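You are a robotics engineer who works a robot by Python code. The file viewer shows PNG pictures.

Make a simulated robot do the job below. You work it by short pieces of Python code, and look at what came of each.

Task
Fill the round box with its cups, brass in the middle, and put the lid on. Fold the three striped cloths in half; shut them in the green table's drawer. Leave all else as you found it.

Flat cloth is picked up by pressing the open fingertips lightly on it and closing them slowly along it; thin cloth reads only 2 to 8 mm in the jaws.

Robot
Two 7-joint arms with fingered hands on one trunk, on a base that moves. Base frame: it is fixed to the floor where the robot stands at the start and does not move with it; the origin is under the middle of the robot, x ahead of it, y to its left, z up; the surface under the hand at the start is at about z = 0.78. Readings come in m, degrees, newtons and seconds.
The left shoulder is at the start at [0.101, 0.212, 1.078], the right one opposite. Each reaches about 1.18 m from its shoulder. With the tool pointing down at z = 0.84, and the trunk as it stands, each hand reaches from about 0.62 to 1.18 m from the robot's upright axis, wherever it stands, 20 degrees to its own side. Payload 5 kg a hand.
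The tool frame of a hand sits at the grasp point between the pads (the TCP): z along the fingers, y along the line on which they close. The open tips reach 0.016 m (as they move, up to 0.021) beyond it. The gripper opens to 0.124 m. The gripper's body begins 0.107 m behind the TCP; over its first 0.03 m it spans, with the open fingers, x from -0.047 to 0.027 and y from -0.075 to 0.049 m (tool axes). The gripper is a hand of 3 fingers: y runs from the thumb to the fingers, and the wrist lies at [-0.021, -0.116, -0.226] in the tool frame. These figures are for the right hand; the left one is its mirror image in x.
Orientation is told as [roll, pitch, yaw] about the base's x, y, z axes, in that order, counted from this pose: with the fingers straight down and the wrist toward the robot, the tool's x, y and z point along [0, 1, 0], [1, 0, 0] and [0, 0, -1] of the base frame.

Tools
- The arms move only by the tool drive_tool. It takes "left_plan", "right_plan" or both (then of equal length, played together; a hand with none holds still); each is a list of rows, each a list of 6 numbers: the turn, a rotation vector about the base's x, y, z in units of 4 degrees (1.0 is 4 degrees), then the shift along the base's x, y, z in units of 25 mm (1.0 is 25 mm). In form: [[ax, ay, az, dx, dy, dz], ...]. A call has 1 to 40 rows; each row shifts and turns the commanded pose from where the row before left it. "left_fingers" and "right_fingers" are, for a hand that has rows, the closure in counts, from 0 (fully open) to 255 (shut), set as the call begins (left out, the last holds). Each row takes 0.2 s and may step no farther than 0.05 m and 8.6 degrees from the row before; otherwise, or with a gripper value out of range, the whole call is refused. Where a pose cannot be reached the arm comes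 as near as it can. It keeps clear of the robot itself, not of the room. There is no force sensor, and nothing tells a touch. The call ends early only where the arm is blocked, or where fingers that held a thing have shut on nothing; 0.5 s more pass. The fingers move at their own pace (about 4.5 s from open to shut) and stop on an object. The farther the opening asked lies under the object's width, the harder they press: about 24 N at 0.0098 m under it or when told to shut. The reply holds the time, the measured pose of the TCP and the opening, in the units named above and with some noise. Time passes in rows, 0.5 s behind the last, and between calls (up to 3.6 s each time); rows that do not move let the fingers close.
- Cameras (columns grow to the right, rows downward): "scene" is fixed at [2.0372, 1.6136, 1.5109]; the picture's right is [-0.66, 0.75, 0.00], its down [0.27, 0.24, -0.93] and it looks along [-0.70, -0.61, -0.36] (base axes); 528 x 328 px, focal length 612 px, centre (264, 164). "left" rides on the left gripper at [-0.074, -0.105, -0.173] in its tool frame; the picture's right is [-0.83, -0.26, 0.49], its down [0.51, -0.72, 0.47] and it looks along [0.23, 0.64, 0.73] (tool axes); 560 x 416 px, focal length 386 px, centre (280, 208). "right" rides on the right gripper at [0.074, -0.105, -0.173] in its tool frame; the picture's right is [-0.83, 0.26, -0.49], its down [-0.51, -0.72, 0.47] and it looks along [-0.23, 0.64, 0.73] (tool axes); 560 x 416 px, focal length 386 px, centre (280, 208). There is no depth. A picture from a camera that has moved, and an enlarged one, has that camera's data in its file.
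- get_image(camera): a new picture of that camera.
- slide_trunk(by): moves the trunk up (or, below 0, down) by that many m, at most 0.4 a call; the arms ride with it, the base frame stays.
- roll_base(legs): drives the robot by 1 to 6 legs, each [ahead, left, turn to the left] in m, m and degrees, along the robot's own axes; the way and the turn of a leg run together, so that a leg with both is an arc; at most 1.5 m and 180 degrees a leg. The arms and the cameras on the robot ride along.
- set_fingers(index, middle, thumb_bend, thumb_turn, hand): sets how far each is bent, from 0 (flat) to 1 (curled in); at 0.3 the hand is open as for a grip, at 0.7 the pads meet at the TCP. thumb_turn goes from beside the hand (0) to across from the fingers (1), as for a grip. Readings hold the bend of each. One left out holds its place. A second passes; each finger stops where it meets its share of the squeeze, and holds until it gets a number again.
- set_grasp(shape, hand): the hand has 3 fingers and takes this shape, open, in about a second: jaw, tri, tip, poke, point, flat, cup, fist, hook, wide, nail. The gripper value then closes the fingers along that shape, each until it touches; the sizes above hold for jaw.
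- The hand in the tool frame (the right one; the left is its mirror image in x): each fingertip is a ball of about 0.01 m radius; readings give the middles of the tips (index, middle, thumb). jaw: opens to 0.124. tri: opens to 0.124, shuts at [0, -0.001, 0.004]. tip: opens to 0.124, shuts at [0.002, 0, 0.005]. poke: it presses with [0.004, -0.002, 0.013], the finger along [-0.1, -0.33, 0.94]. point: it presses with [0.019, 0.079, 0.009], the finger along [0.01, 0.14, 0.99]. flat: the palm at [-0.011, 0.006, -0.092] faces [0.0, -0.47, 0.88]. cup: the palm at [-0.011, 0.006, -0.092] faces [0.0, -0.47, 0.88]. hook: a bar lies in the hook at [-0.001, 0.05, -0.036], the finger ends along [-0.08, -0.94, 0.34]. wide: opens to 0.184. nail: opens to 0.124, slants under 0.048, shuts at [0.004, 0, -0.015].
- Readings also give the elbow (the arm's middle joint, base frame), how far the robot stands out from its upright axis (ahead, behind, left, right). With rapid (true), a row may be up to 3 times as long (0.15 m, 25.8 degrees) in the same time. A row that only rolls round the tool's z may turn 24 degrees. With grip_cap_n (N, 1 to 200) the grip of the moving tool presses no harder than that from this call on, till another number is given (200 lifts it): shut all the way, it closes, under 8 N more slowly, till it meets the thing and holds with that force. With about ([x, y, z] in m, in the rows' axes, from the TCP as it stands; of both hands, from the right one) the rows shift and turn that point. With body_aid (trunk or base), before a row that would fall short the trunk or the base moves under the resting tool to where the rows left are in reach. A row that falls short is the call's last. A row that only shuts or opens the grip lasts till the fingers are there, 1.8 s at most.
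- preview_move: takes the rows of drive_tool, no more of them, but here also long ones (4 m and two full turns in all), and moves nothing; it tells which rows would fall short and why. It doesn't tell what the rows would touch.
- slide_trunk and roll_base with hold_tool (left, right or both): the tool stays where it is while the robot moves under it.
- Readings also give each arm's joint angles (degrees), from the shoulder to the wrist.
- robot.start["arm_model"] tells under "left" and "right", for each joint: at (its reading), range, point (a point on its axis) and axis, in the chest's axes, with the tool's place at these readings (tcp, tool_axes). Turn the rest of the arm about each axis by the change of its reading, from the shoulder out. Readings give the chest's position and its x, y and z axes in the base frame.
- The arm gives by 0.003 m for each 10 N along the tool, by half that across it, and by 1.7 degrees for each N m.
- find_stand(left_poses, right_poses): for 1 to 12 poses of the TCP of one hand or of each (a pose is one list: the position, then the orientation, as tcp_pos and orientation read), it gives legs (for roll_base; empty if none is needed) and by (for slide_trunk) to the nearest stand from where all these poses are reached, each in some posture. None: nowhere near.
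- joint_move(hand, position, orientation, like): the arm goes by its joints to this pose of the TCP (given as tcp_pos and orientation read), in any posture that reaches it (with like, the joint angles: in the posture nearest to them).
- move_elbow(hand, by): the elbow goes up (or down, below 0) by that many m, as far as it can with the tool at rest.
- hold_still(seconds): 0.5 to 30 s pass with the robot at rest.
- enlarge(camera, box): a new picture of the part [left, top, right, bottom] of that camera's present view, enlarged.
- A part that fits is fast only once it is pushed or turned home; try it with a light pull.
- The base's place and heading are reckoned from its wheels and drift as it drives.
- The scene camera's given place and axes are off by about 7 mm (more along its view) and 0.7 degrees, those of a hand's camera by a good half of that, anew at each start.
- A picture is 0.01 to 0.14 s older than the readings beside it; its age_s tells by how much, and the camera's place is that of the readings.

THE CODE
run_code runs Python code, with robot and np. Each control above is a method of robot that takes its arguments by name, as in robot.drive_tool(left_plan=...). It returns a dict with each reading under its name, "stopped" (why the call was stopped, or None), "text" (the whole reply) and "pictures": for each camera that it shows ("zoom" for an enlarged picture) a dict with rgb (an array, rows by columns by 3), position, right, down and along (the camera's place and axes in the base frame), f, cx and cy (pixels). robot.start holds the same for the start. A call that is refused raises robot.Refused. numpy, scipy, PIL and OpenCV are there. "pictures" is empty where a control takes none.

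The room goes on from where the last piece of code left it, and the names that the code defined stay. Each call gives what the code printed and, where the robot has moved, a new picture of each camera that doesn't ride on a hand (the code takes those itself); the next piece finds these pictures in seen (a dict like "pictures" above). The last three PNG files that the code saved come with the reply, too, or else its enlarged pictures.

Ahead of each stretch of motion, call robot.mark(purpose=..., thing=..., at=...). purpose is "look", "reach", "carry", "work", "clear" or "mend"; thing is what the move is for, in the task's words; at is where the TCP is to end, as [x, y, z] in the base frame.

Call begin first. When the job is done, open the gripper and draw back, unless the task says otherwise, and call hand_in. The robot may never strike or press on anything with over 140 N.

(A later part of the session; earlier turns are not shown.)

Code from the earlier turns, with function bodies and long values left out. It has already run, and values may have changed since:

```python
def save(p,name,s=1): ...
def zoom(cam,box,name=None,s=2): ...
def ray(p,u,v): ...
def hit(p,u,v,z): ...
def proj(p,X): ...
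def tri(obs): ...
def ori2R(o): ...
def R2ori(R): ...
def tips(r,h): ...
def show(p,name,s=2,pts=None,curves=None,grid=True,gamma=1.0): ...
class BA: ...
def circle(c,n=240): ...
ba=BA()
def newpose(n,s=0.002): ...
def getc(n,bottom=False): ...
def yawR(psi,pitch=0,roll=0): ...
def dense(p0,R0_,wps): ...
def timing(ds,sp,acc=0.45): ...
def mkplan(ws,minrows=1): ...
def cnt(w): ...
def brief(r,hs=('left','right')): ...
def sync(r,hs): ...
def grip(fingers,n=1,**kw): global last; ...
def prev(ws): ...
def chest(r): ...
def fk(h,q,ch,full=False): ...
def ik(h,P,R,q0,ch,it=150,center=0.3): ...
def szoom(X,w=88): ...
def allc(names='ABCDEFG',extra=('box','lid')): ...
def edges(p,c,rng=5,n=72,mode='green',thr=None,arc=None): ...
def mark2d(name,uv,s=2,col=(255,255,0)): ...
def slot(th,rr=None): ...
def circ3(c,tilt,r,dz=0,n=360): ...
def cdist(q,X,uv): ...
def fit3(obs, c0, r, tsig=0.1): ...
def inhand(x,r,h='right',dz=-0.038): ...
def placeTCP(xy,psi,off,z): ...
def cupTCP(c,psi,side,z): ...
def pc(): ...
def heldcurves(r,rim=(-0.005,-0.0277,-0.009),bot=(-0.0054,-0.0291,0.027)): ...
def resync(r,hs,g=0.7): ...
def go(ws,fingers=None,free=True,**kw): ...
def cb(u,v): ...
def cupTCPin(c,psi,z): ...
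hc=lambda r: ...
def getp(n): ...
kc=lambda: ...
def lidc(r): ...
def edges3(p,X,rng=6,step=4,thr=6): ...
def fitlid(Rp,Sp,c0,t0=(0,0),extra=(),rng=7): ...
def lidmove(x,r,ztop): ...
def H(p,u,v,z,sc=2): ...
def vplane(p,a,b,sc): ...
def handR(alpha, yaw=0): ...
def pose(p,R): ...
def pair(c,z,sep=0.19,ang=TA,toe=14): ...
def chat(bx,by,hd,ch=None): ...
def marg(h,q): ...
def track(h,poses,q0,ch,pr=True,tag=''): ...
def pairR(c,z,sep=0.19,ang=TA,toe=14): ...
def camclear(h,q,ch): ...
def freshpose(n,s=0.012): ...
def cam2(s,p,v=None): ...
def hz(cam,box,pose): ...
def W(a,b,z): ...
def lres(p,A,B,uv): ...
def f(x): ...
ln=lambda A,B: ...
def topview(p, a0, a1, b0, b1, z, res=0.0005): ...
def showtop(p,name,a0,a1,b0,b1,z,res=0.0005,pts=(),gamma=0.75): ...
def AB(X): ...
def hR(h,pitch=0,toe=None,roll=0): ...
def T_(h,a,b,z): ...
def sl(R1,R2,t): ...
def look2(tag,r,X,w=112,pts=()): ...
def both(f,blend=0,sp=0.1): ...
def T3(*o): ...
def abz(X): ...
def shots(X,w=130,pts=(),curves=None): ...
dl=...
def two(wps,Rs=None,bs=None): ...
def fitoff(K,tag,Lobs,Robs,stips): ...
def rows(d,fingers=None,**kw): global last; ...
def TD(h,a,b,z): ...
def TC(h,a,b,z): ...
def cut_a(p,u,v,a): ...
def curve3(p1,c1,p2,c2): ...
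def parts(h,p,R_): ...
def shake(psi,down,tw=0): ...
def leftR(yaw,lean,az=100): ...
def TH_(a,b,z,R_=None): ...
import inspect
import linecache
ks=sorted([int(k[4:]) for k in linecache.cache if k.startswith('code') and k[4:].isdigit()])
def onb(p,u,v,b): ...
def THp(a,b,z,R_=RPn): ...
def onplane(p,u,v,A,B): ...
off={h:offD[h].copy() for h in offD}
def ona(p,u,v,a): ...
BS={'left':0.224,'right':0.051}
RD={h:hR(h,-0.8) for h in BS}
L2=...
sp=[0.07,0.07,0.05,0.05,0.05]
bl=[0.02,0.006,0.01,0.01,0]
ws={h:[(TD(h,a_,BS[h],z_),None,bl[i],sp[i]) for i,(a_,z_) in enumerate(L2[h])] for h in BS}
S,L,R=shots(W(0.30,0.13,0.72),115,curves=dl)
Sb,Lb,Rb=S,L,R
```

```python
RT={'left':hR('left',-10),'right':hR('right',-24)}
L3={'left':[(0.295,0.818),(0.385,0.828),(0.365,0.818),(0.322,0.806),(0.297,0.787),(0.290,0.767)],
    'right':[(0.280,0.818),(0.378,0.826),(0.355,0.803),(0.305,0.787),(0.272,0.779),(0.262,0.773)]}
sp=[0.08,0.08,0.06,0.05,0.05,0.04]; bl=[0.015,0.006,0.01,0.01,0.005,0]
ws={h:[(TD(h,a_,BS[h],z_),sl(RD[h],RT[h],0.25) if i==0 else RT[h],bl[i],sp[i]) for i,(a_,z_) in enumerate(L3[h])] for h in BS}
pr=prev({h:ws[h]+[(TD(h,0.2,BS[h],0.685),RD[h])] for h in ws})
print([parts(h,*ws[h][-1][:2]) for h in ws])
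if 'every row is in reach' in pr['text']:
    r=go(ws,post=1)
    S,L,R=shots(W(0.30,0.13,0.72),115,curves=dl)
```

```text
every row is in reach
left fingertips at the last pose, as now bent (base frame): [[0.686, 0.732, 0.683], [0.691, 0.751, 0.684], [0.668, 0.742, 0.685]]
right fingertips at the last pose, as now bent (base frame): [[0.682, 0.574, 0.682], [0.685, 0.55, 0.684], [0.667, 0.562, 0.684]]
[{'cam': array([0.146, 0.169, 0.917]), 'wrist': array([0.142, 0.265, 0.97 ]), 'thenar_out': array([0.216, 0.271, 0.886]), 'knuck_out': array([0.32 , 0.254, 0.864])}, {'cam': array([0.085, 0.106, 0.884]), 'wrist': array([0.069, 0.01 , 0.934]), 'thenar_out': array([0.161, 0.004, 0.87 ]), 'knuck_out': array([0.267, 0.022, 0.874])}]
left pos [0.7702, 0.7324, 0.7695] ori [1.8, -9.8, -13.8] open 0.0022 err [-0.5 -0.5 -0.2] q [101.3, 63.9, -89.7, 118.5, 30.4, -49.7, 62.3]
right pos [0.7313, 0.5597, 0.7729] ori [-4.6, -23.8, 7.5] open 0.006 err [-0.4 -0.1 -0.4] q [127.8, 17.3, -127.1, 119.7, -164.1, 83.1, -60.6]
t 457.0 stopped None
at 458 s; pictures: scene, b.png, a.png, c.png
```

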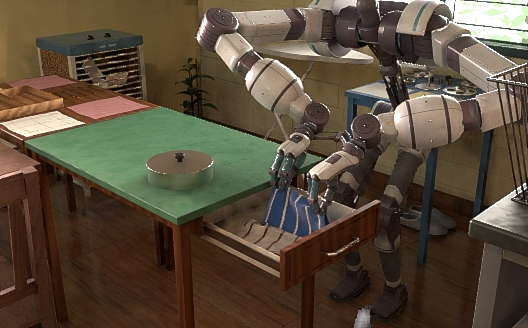

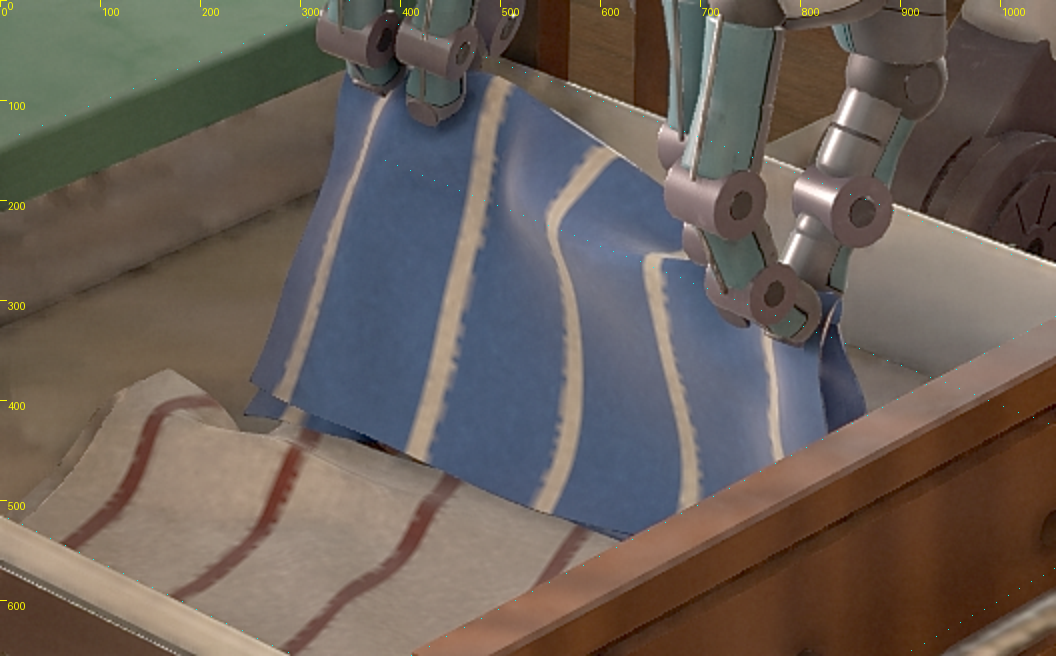

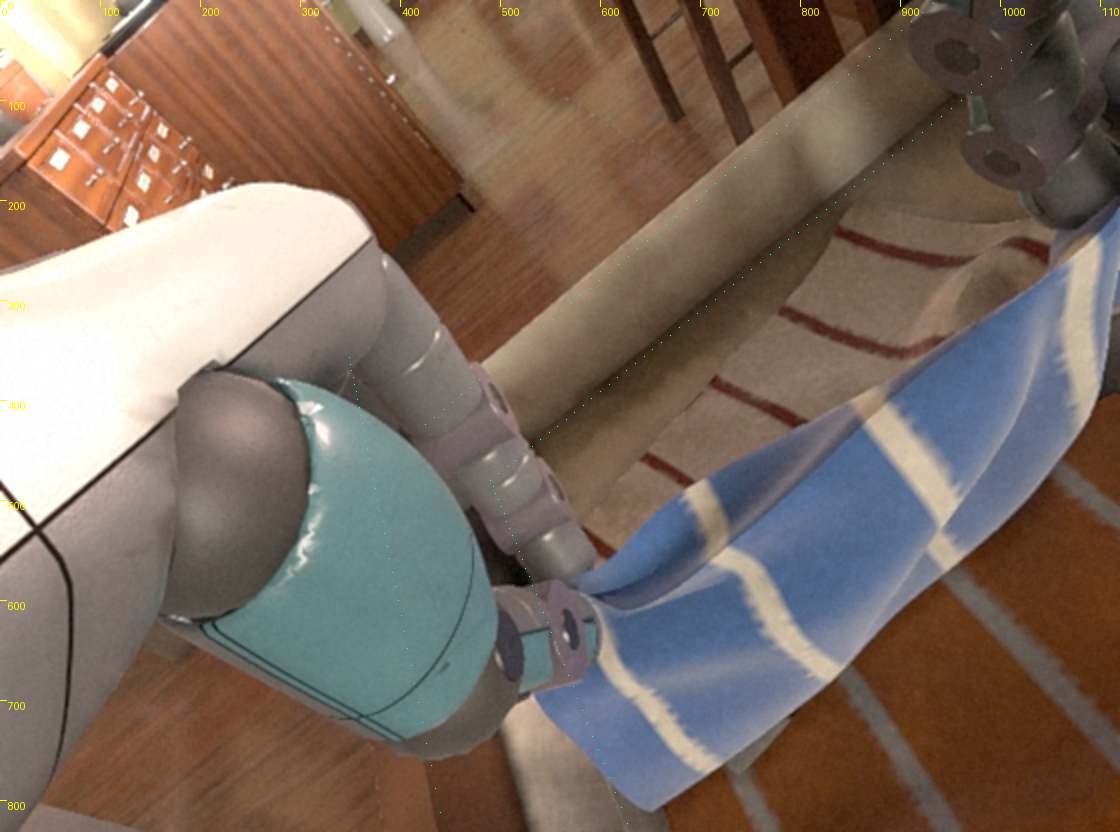

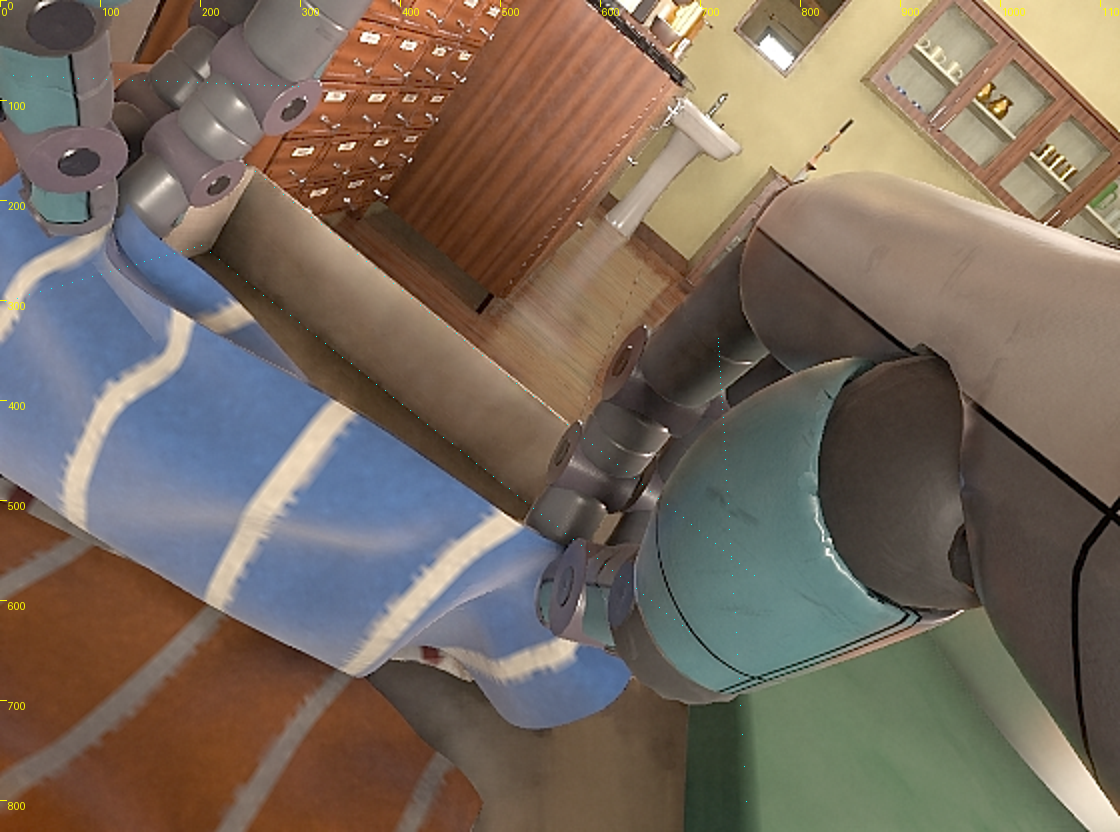

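```python
Sb=S
for nm,(u,v) in dict(FR=(250,380),NR=(245,415),f4=(418,458),f3=(543,512)).items(): print(nm,[np.round(abz(H(Sb,u,v,z)),3) for z in (0.657,0.667,0.677)])
robot.mark(purpose='work',thing='blue striped cloth (lay it down folded in the drawer)',at=list(TD('right',0.213,0.051,0.688)))
RT2={'left':hR('left',-16),'right':hR('right',-20)}
L4={'left':[(0.268,0.733),(0.224,0.692)],'right':[(0.247,0.736),(0.214,0.692)]}
ws={h:[(TD(h,a_,BS[h],z_),RT2[h],0.01 if i==0 else 0,0.055) for i,(a_,z_) in enumerate(L4[h])] for h in BS}
pr=prev(ws)
if 'every row is in reach' in pr['text']:
    r=go(ws,post=1)
    print([np.round(abz(t+off[h]),3) for h in BS for t in tips(r,h)])
    S,L,R=shots(W(0.27,0.13,0.69),115,curves=dl)
```

```text
FR [array([0.298, 0.003, 0.657]), array([0.312, 0.017, 0.667]), array([0.326, 0.031, 0.677])]
NR [array([0.317, 0.02 , 0.657]), array([0.331, 0.034, 0.667]), array([0.345, 0.048, 0.677])]
f4 [array([0.3  , 0.083, 0.657]), array([0.314, 0.096, 0.667]), array([0.328, 0.108, 0.677])]
f3 [array([0.299, 0.137, 0.657]), array([0.313, 0.149, 0.667]), array([0.327, 0.162, 0.677])]
every row is in reach
left fingertips at the last pose, as now bent (base frame): [[0.712, 0.73, 0.691], [0.716, 0.75, 0.693], [0.694, 0.741, 0.689]]
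right fingertips at the last pose, as now bent (base frame): [[0.698, 0.574, 0.694], [0.699, 0.55, 0.697], [0.683, 0.562, 0.691]]
left pos [0.7052, 0.7377, 0.695] ori [3.1, -15.9, -14.0] open 0.0022 err [0.4 0.6 0.3] q [88.4, 67.3, -90.7, 123.4, 3.9, -47.6, 77.9]
right pos [0.6843, 0.563, 0.6931] ori [-3.7, -19.8, 7.1] open 0.006 err [0.5 0.2 0.8] q [126.0, 10.4, -135.8, 118.4, -164.0, 82.5, -49.7]
t 460.1 stopped None
[array([0.231, 0.218, 0.69 ]), array([0.234, 0.238, 0.691]), array([0.213, 0.228, 0.687]), array([0.228, 0.063, 0.694]), array([0.231, 0.04 , 0.697]), array([0.213, 0.051, 0.691])]
at 460 s; pictures: scene, b.png, a.png, c.png
```

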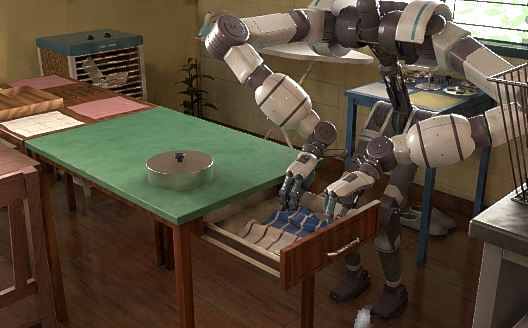

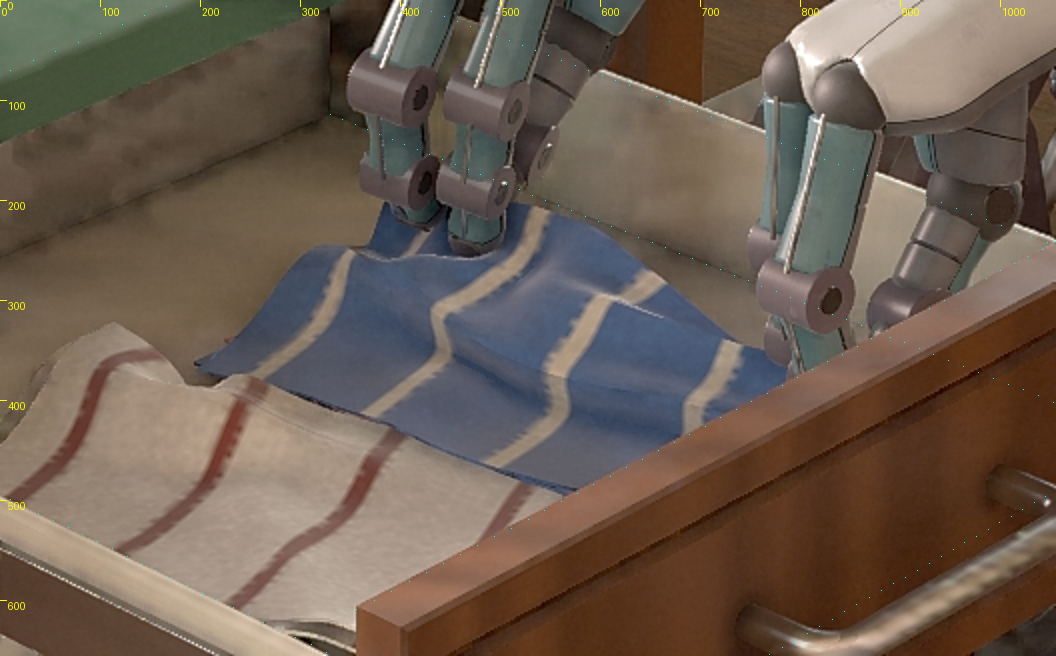

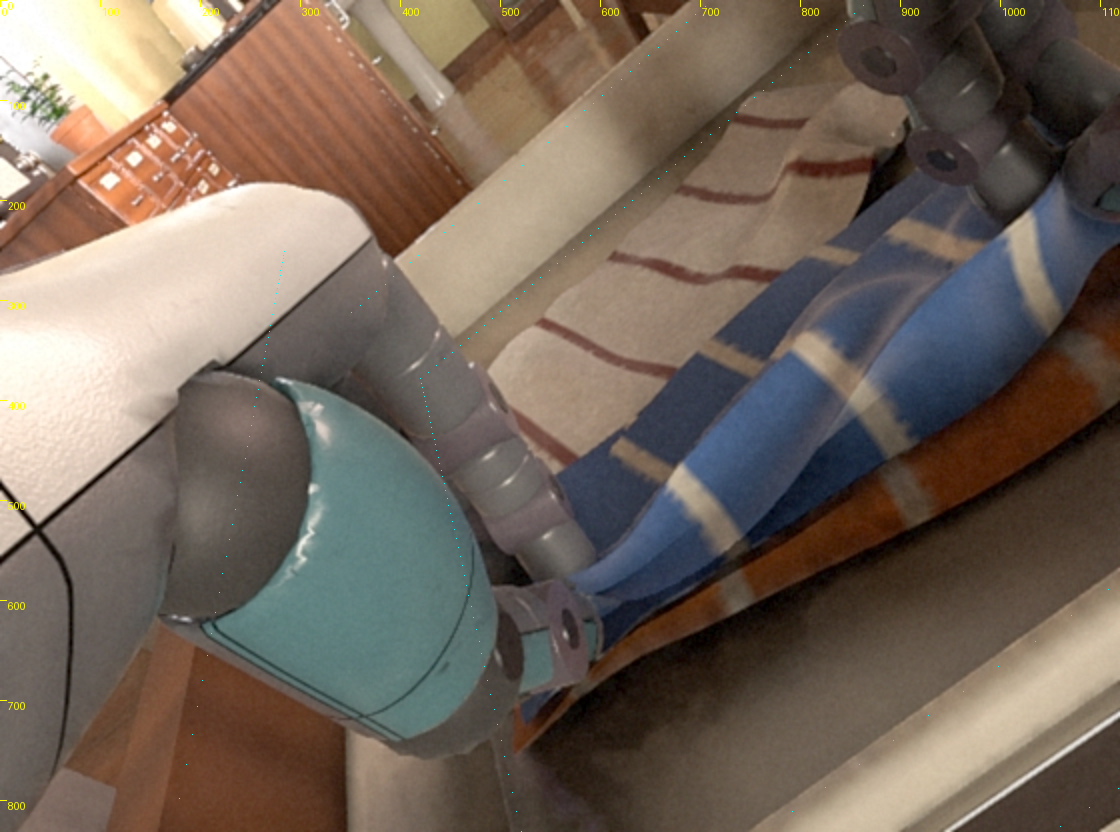

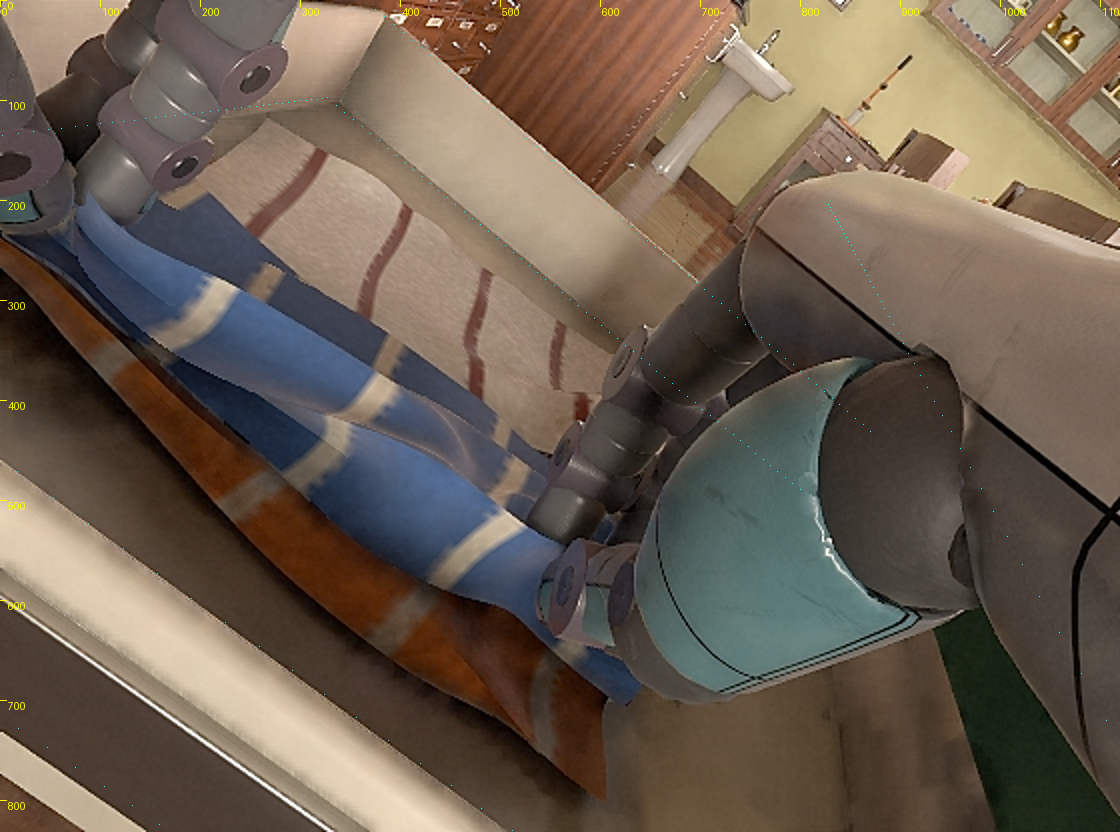

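```python
Sb,Lb,Rb=S,L,R
for nm,o in {'f2':[(Lb,615,445),(Rb,272,265)],'f3':[(Lb,703,348),(Rb,395,338),(Sb,493,466)],'f4':[(Lb,815,250),(Rb,505,425),(Sb,368,413)],'hump4':[(Lb,895,230),(Rb,520,460),(Sb,442,320)],'hump3':[(Lb,803,340),(Rb,385,380),(Sb,603,297)],'hump2':[(Lb,675,472),(Rb,225,283),(Sb,733,342)]}.items():
    X,er=T3(*o); print(nm,np.round(abz(X),4),er)
print('corner',[np.round(abz(H(Rb,208,193,z)),3) for z in (0.663,0.668,0.673)],'FR',[np.round(abz(H(Sb,195,366,z)),3) for z in (0.657,0.662,0.667)])
R=hz('right',[40,70,240,219],'r31'); show(ba.cam(R),'c.png',gamma=0.5)
L=hz('left',[250,130,450,279],'l31'); show(ba.cam(L),'a.png',gamma=0.5)
```

```text
f2 [0.3155 0.1953 0.6484] [0.4 0.4]
f3 [0.3068 0.1435 0.6628] [2.8 3.8 1.6]
f4 [0.3082 0.0903 0.6633] [3.6 4.  1.7]
hump4 [0.2649 0.0819 0.68  ] [2.4 3.4 3.3]
hump3 [0.2358 0.1283 0.6921] [2.3 2.8 1.4]
hump2 [0.2284 0.1771 0.6898] [2.3 3.1 1.5]
corner [array([0.303, 0.223, 0.663]), array([0.294, 0.219, 0.668]), array([0.286, 0.215, 0.673])] FR [array([0.315, 0.02 , 0.657]), array([0.322, 0.027, 0.662]), array([0.328, 0.034, 0.667])]
at 460 s; pictures: c.png, a.png
```

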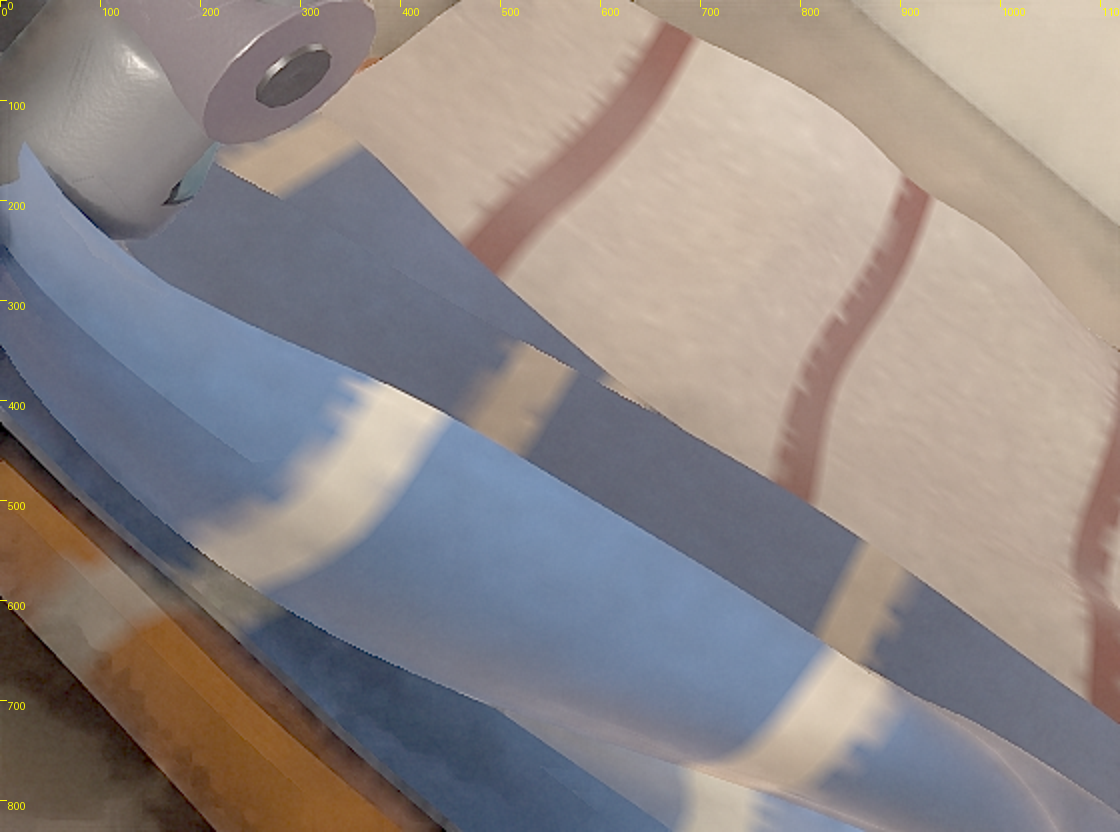

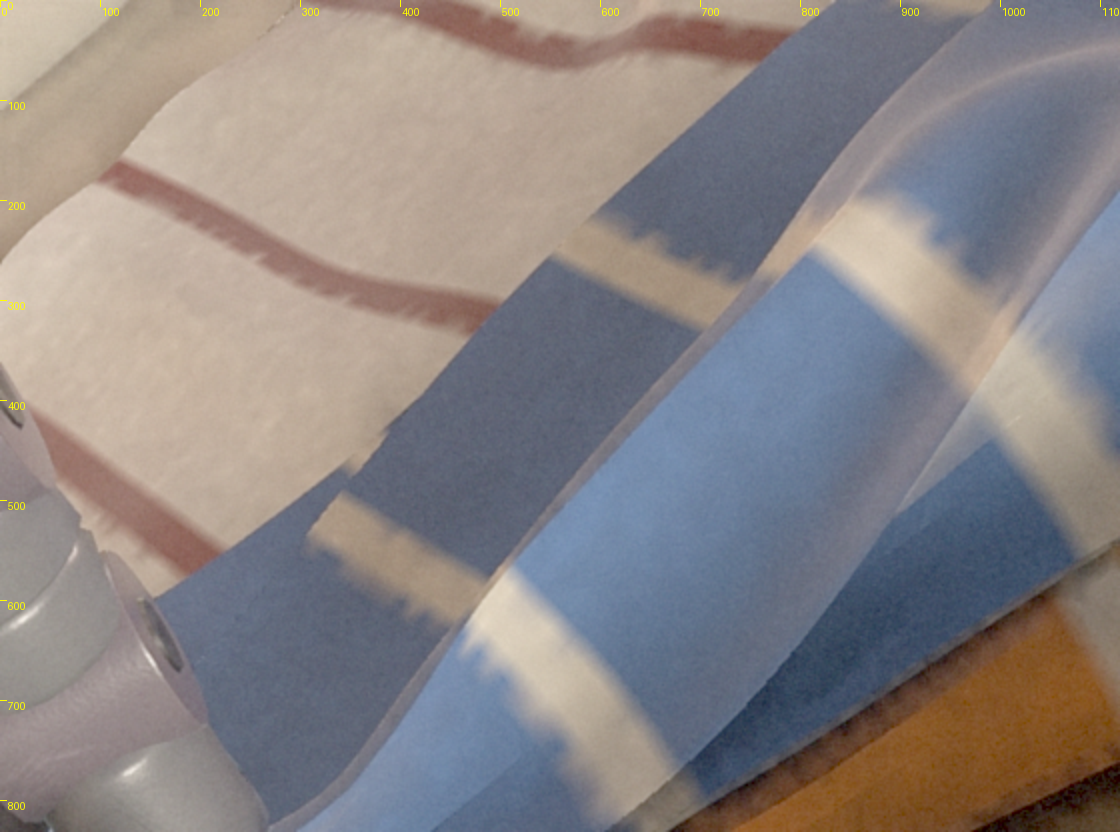

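```python
RT3={'left':hR('left',-12),'right':hR('right',-10)}
ws={'left':[(TD('left',0.206,0.225,0.684),RT3['left'],0,0.035)],'right':[(TD('right',0.190,0.050,0.687),RT3['right'],0,0.035)]}
pr=prev(ws)
if 'every row is in reach' in pr['text']:
    r=go(ws,post=1,free=False)
    print([np.round(abz(t+off[h]),3) for h in BS for t in tips(r,h)])
    S,L,R=shots(W(0.25,0.13,0.69),115,curves=dl)
```

```text
every row is in reach
left fingertips at the last pose, as now bent (base frame): [[0.693, 0.732, 0.683], [0.698, 0.752, 0.685], [0.675, 0.743, 0.682]]
right fingertips at the last pose, as now bent (base frame): [[0.674, 0.574, 0.686], [0.675, 0.55, 0.688], [0.658, 0.562, 0.685]]
left pos [0.6876, 0.7387, 0.6865] ori [2.1, -11.9, -13.9] open 0.0022 err [ 0.7 -0.5 -0.2] q [89.2, 67.8, -91.5, 124.1, 9.2, -47.9, 75.1]
right pos [0.6597, 0.5632, 0.6872] ori [-1.7, -9.9, 6.4] open 0.006 err [-0.1 -0.1 -0.1] q [124.6, 14.7, -130.7, 119.5, -156.7, 76.5, -56.1]
t 462.4 stopped None
[array([0.213, 0.218, 0.681]), array([0.216, 0.238, 0.682]), array([0.195, 0.228, 0.679]), array([0.204, 0.061, 0.685]), array([0.207, 0.038, 0.688]), array([0.188, 0.05 , 0.686])]
at 462 s; pictures: scene, b.png, a.png, c.png
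```

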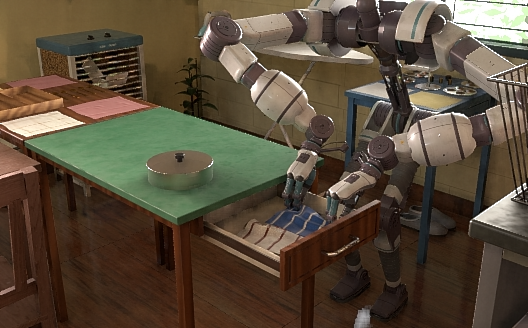

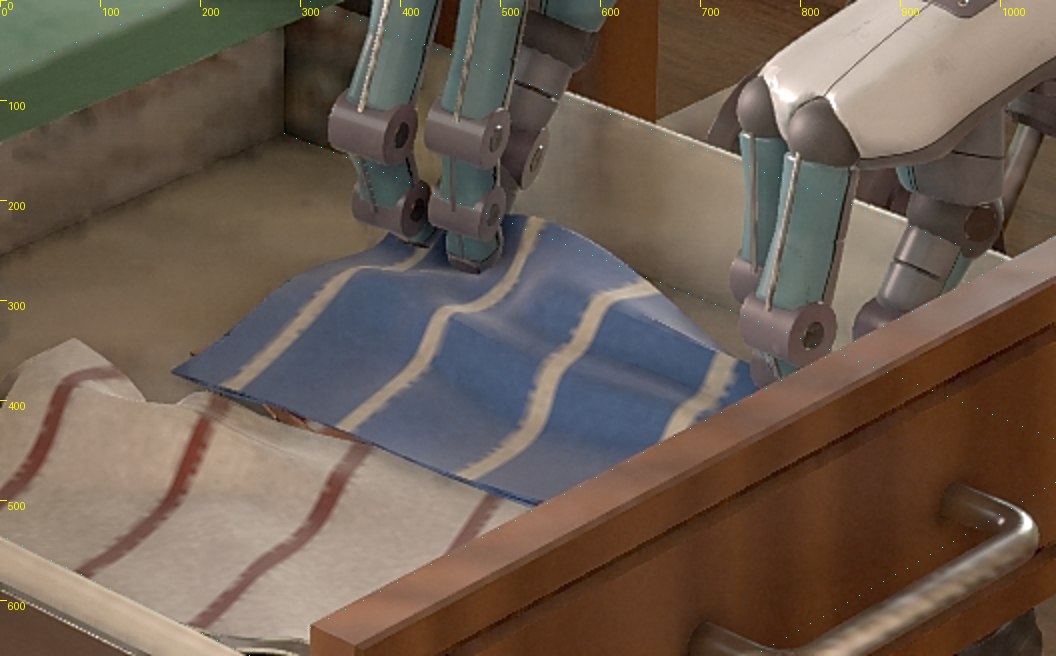

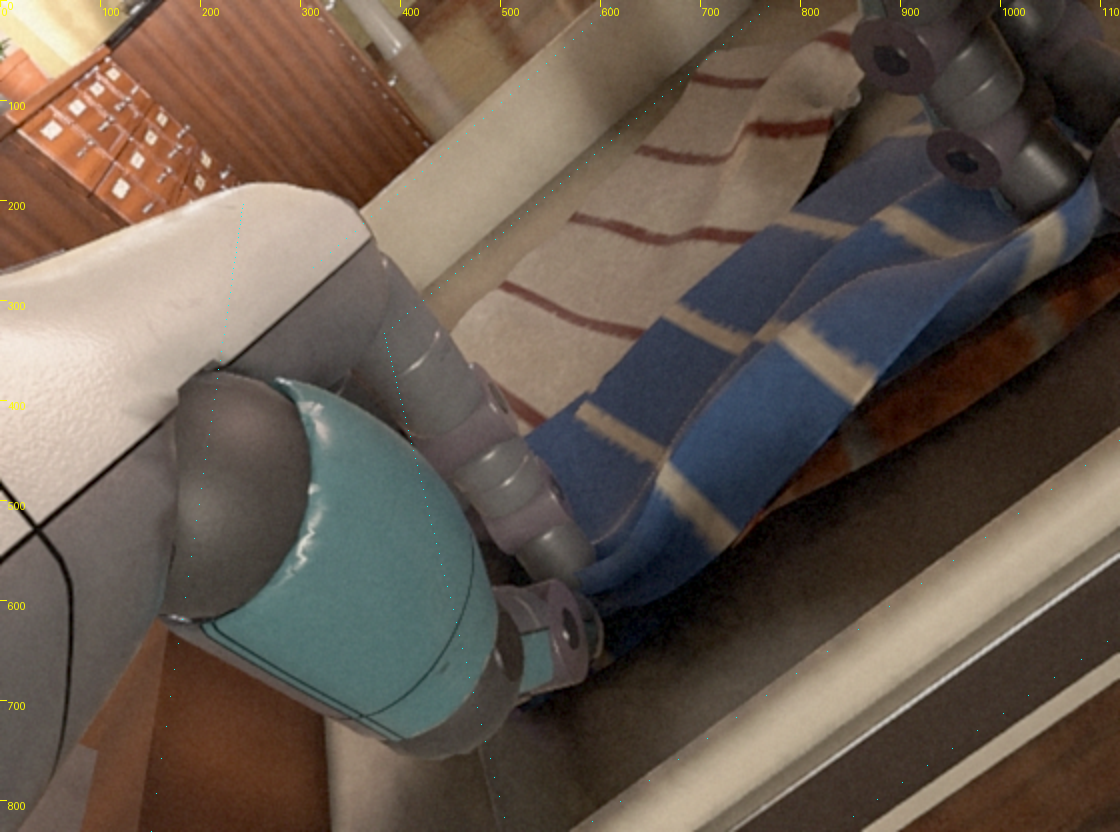

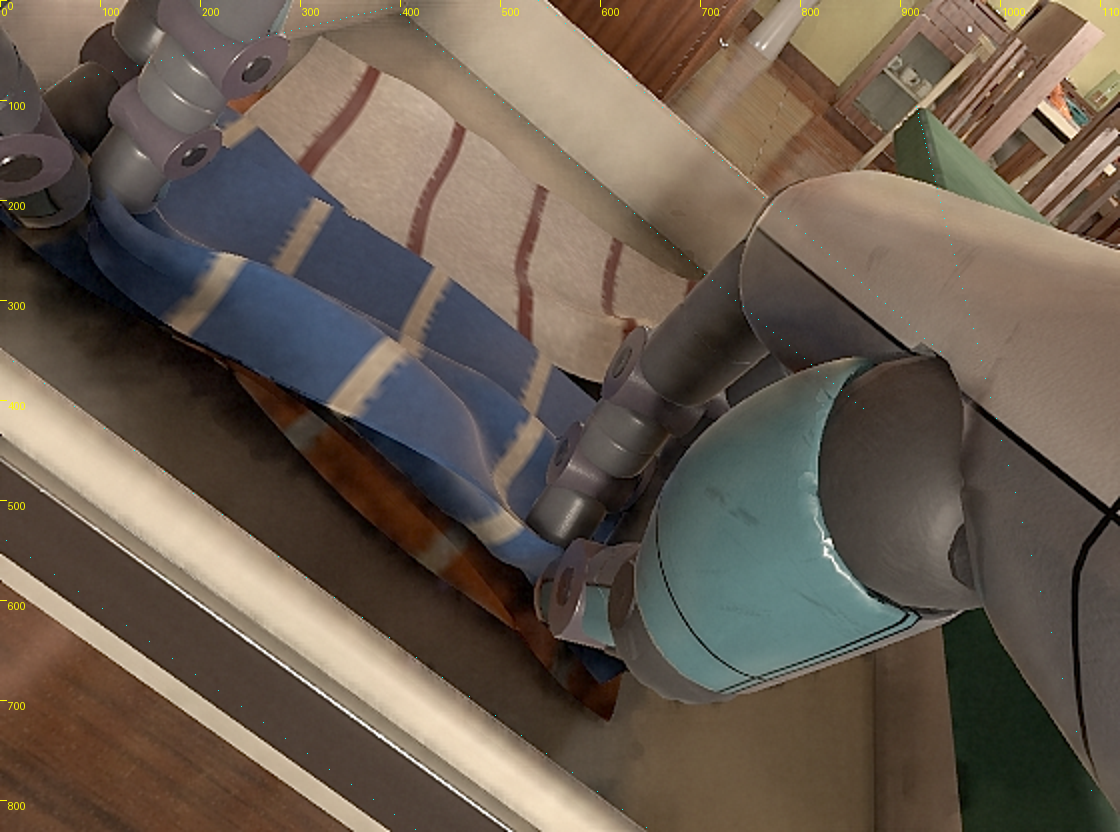

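```python
robot.mark(purpose='clear',thing='blue striped cloth (let go)',at=list(TD('right',0.2,0.055,0.76)))
r=grip({h:cnt(0.02) for h in BS})
print(r['left_opening'],r['right_opening'])
S,L,R=shots(W(0.25,0.13,0.69),115,curves=dl)
```

```text
left pos [0.6875, 0.7387, 0.6864] ori [2.1, -11.9, -13.9] open 0.0192 err [ 0.6 -0.5 -0.3] q [89.2, 67.8, -91.6, 124.1, 9.3, -47.9, 75.1]
right pos [0.6597, 0.5632, 0.6872] ori [-1.7, -9.9, 6.4] open 0.0192 err [-0.1 -0.1 -0.1] q [124.6, 14.7, -130.7, 119.5, -156.7, 76.5, -56.1]
t 463.4 stopped None
 tips [[-0.0089, 0.0196, 0.0058], [0.0162, 0.0196, 0.0051], [0.0003, -0.0211, 0.0037]]
 tips [[0.0085, 0.0203, 0.0054], [-0.0162, 0.0196, 0.0047], [0.0, -0.0212, 0.0036]]
0.0192 0.0192
at 463 s; pictures: scene, b.png, a.png, c.png
```

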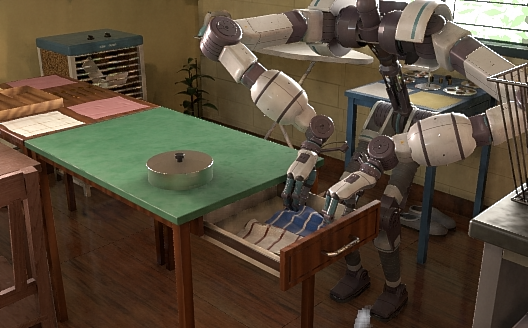

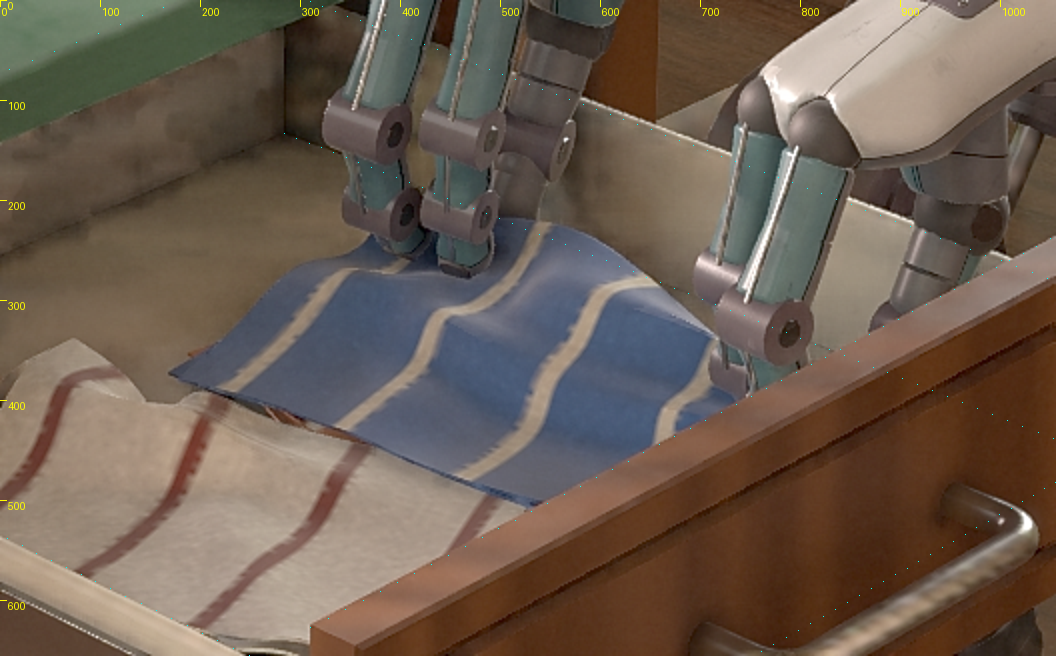

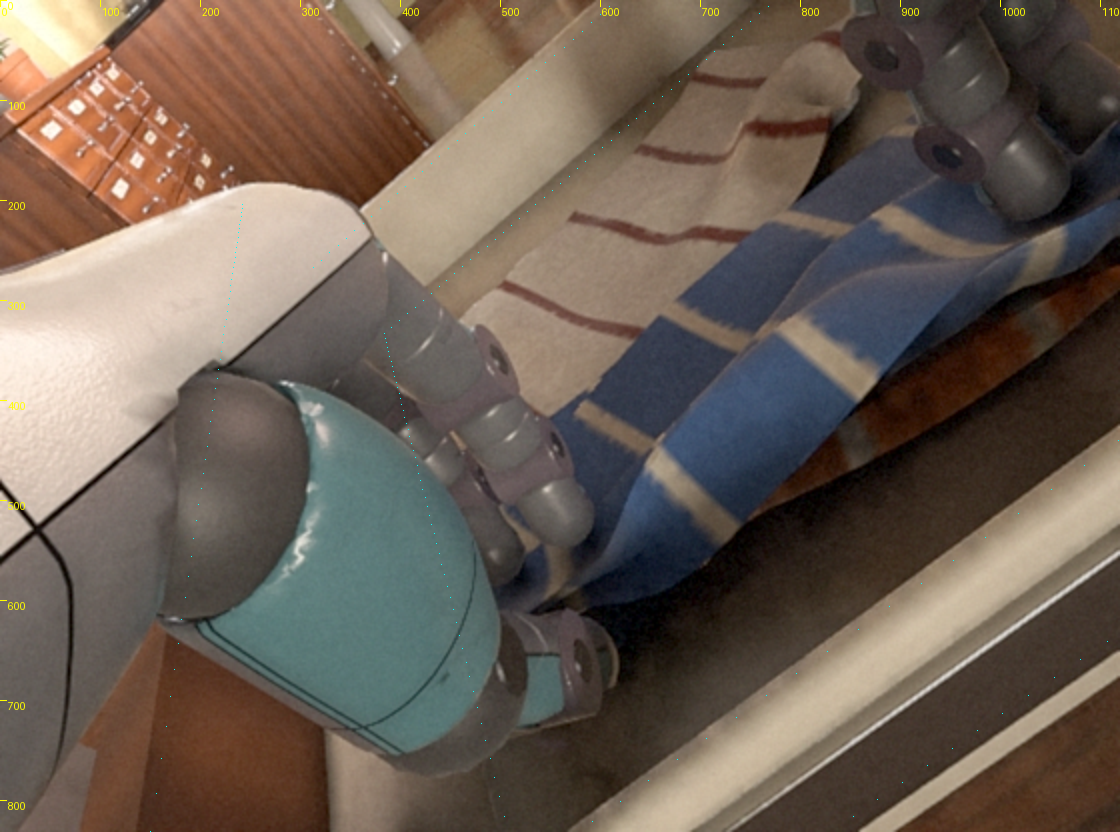

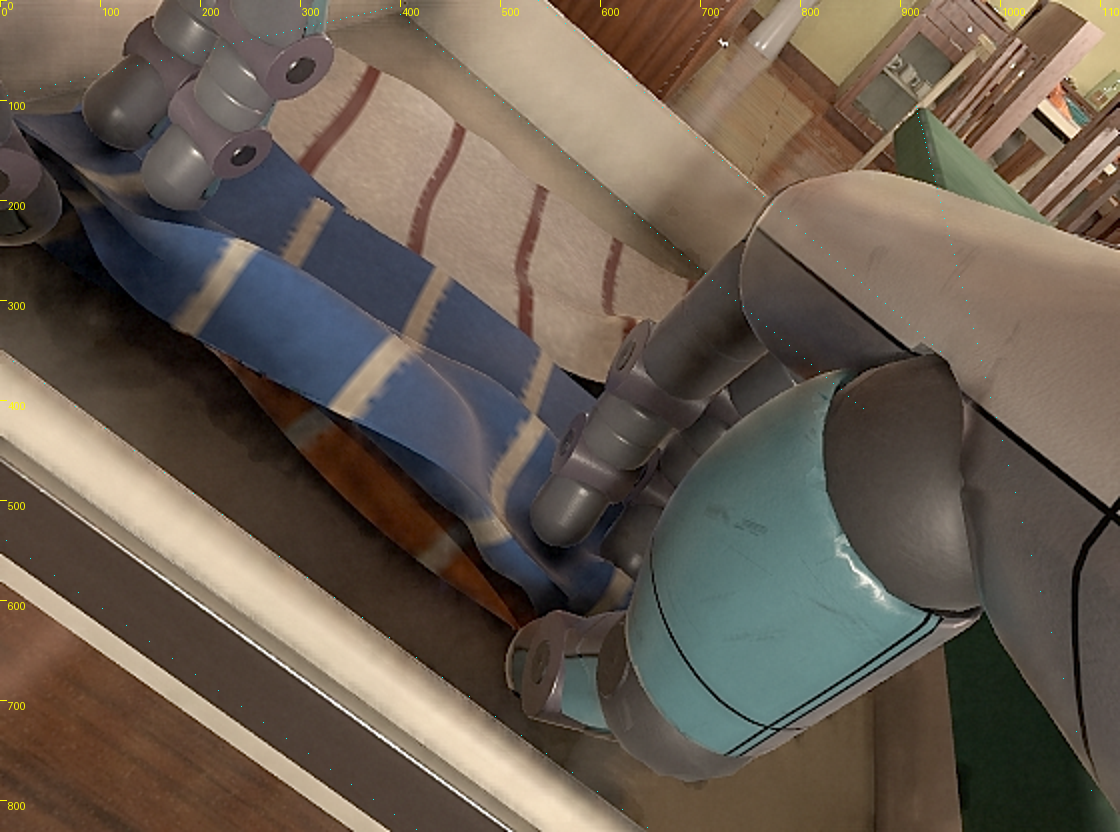

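```python
robot.mark(purpose='clear',thing='blue striped cloth (draw back out of the drawer)',at=list(TD('right',0.22,0.03,0.86)))
ws={'left':[(TD('left',0.203,0.225,0.745),None,0.03,0.10),(TD('left',0.235,0.235,0.835),hR('left',-3),0,0.18)],
    'right':[(TD('right',0.191,0.051,0.748),None,0.03,0.10),(TD('right',0.215,0.035,0.86),hR('right',-3),0,0.18)]}
pr=prev(ws)
if 'every row is in reach' in pr['text']:
    r=go(ws,post=1)
    S,L,R=shots(W(0.27,0.13,0.68),120,curves=dl)
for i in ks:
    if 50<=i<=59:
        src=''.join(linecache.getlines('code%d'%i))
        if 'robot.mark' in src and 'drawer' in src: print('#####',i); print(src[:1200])
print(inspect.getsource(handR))
```

```text
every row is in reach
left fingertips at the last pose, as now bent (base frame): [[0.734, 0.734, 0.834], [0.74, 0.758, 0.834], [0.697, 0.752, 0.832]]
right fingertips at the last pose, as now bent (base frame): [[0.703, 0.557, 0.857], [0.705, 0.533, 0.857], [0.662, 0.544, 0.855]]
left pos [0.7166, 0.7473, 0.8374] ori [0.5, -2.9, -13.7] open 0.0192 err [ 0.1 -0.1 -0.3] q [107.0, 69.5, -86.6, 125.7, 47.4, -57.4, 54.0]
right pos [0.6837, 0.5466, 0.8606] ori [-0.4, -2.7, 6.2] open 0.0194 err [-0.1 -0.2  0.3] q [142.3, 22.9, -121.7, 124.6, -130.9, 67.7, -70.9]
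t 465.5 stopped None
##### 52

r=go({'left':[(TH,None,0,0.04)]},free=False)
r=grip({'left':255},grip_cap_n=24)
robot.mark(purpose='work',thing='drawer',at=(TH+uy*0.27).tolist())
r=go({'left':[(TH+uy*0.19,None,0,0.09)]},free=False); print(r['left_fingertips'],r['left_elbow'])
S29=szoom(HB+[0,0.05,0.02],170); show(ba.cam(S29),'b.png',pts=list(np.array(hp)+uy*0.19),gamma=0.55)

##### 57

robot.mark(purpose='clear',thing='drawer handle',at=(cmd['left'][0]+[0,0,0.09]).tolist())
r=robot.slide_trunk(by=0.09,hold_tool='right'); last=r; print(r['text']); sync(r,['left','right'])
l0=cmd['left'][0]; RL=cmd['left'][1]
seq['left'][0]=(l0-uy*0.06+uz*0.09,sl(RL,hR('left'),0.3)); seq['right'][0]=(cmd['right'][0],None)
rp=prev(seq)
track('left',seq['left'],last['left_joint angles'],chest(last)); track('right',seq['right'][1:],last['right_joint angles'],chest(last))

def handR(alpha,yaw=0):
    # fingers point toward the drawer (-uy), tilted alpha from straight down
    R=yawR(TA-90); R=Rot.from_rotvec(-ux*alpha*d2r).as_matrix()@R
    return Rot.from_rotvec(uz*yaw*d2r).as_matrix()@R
at 466 s; pictures: scene, b.png, a.png, c.png
```

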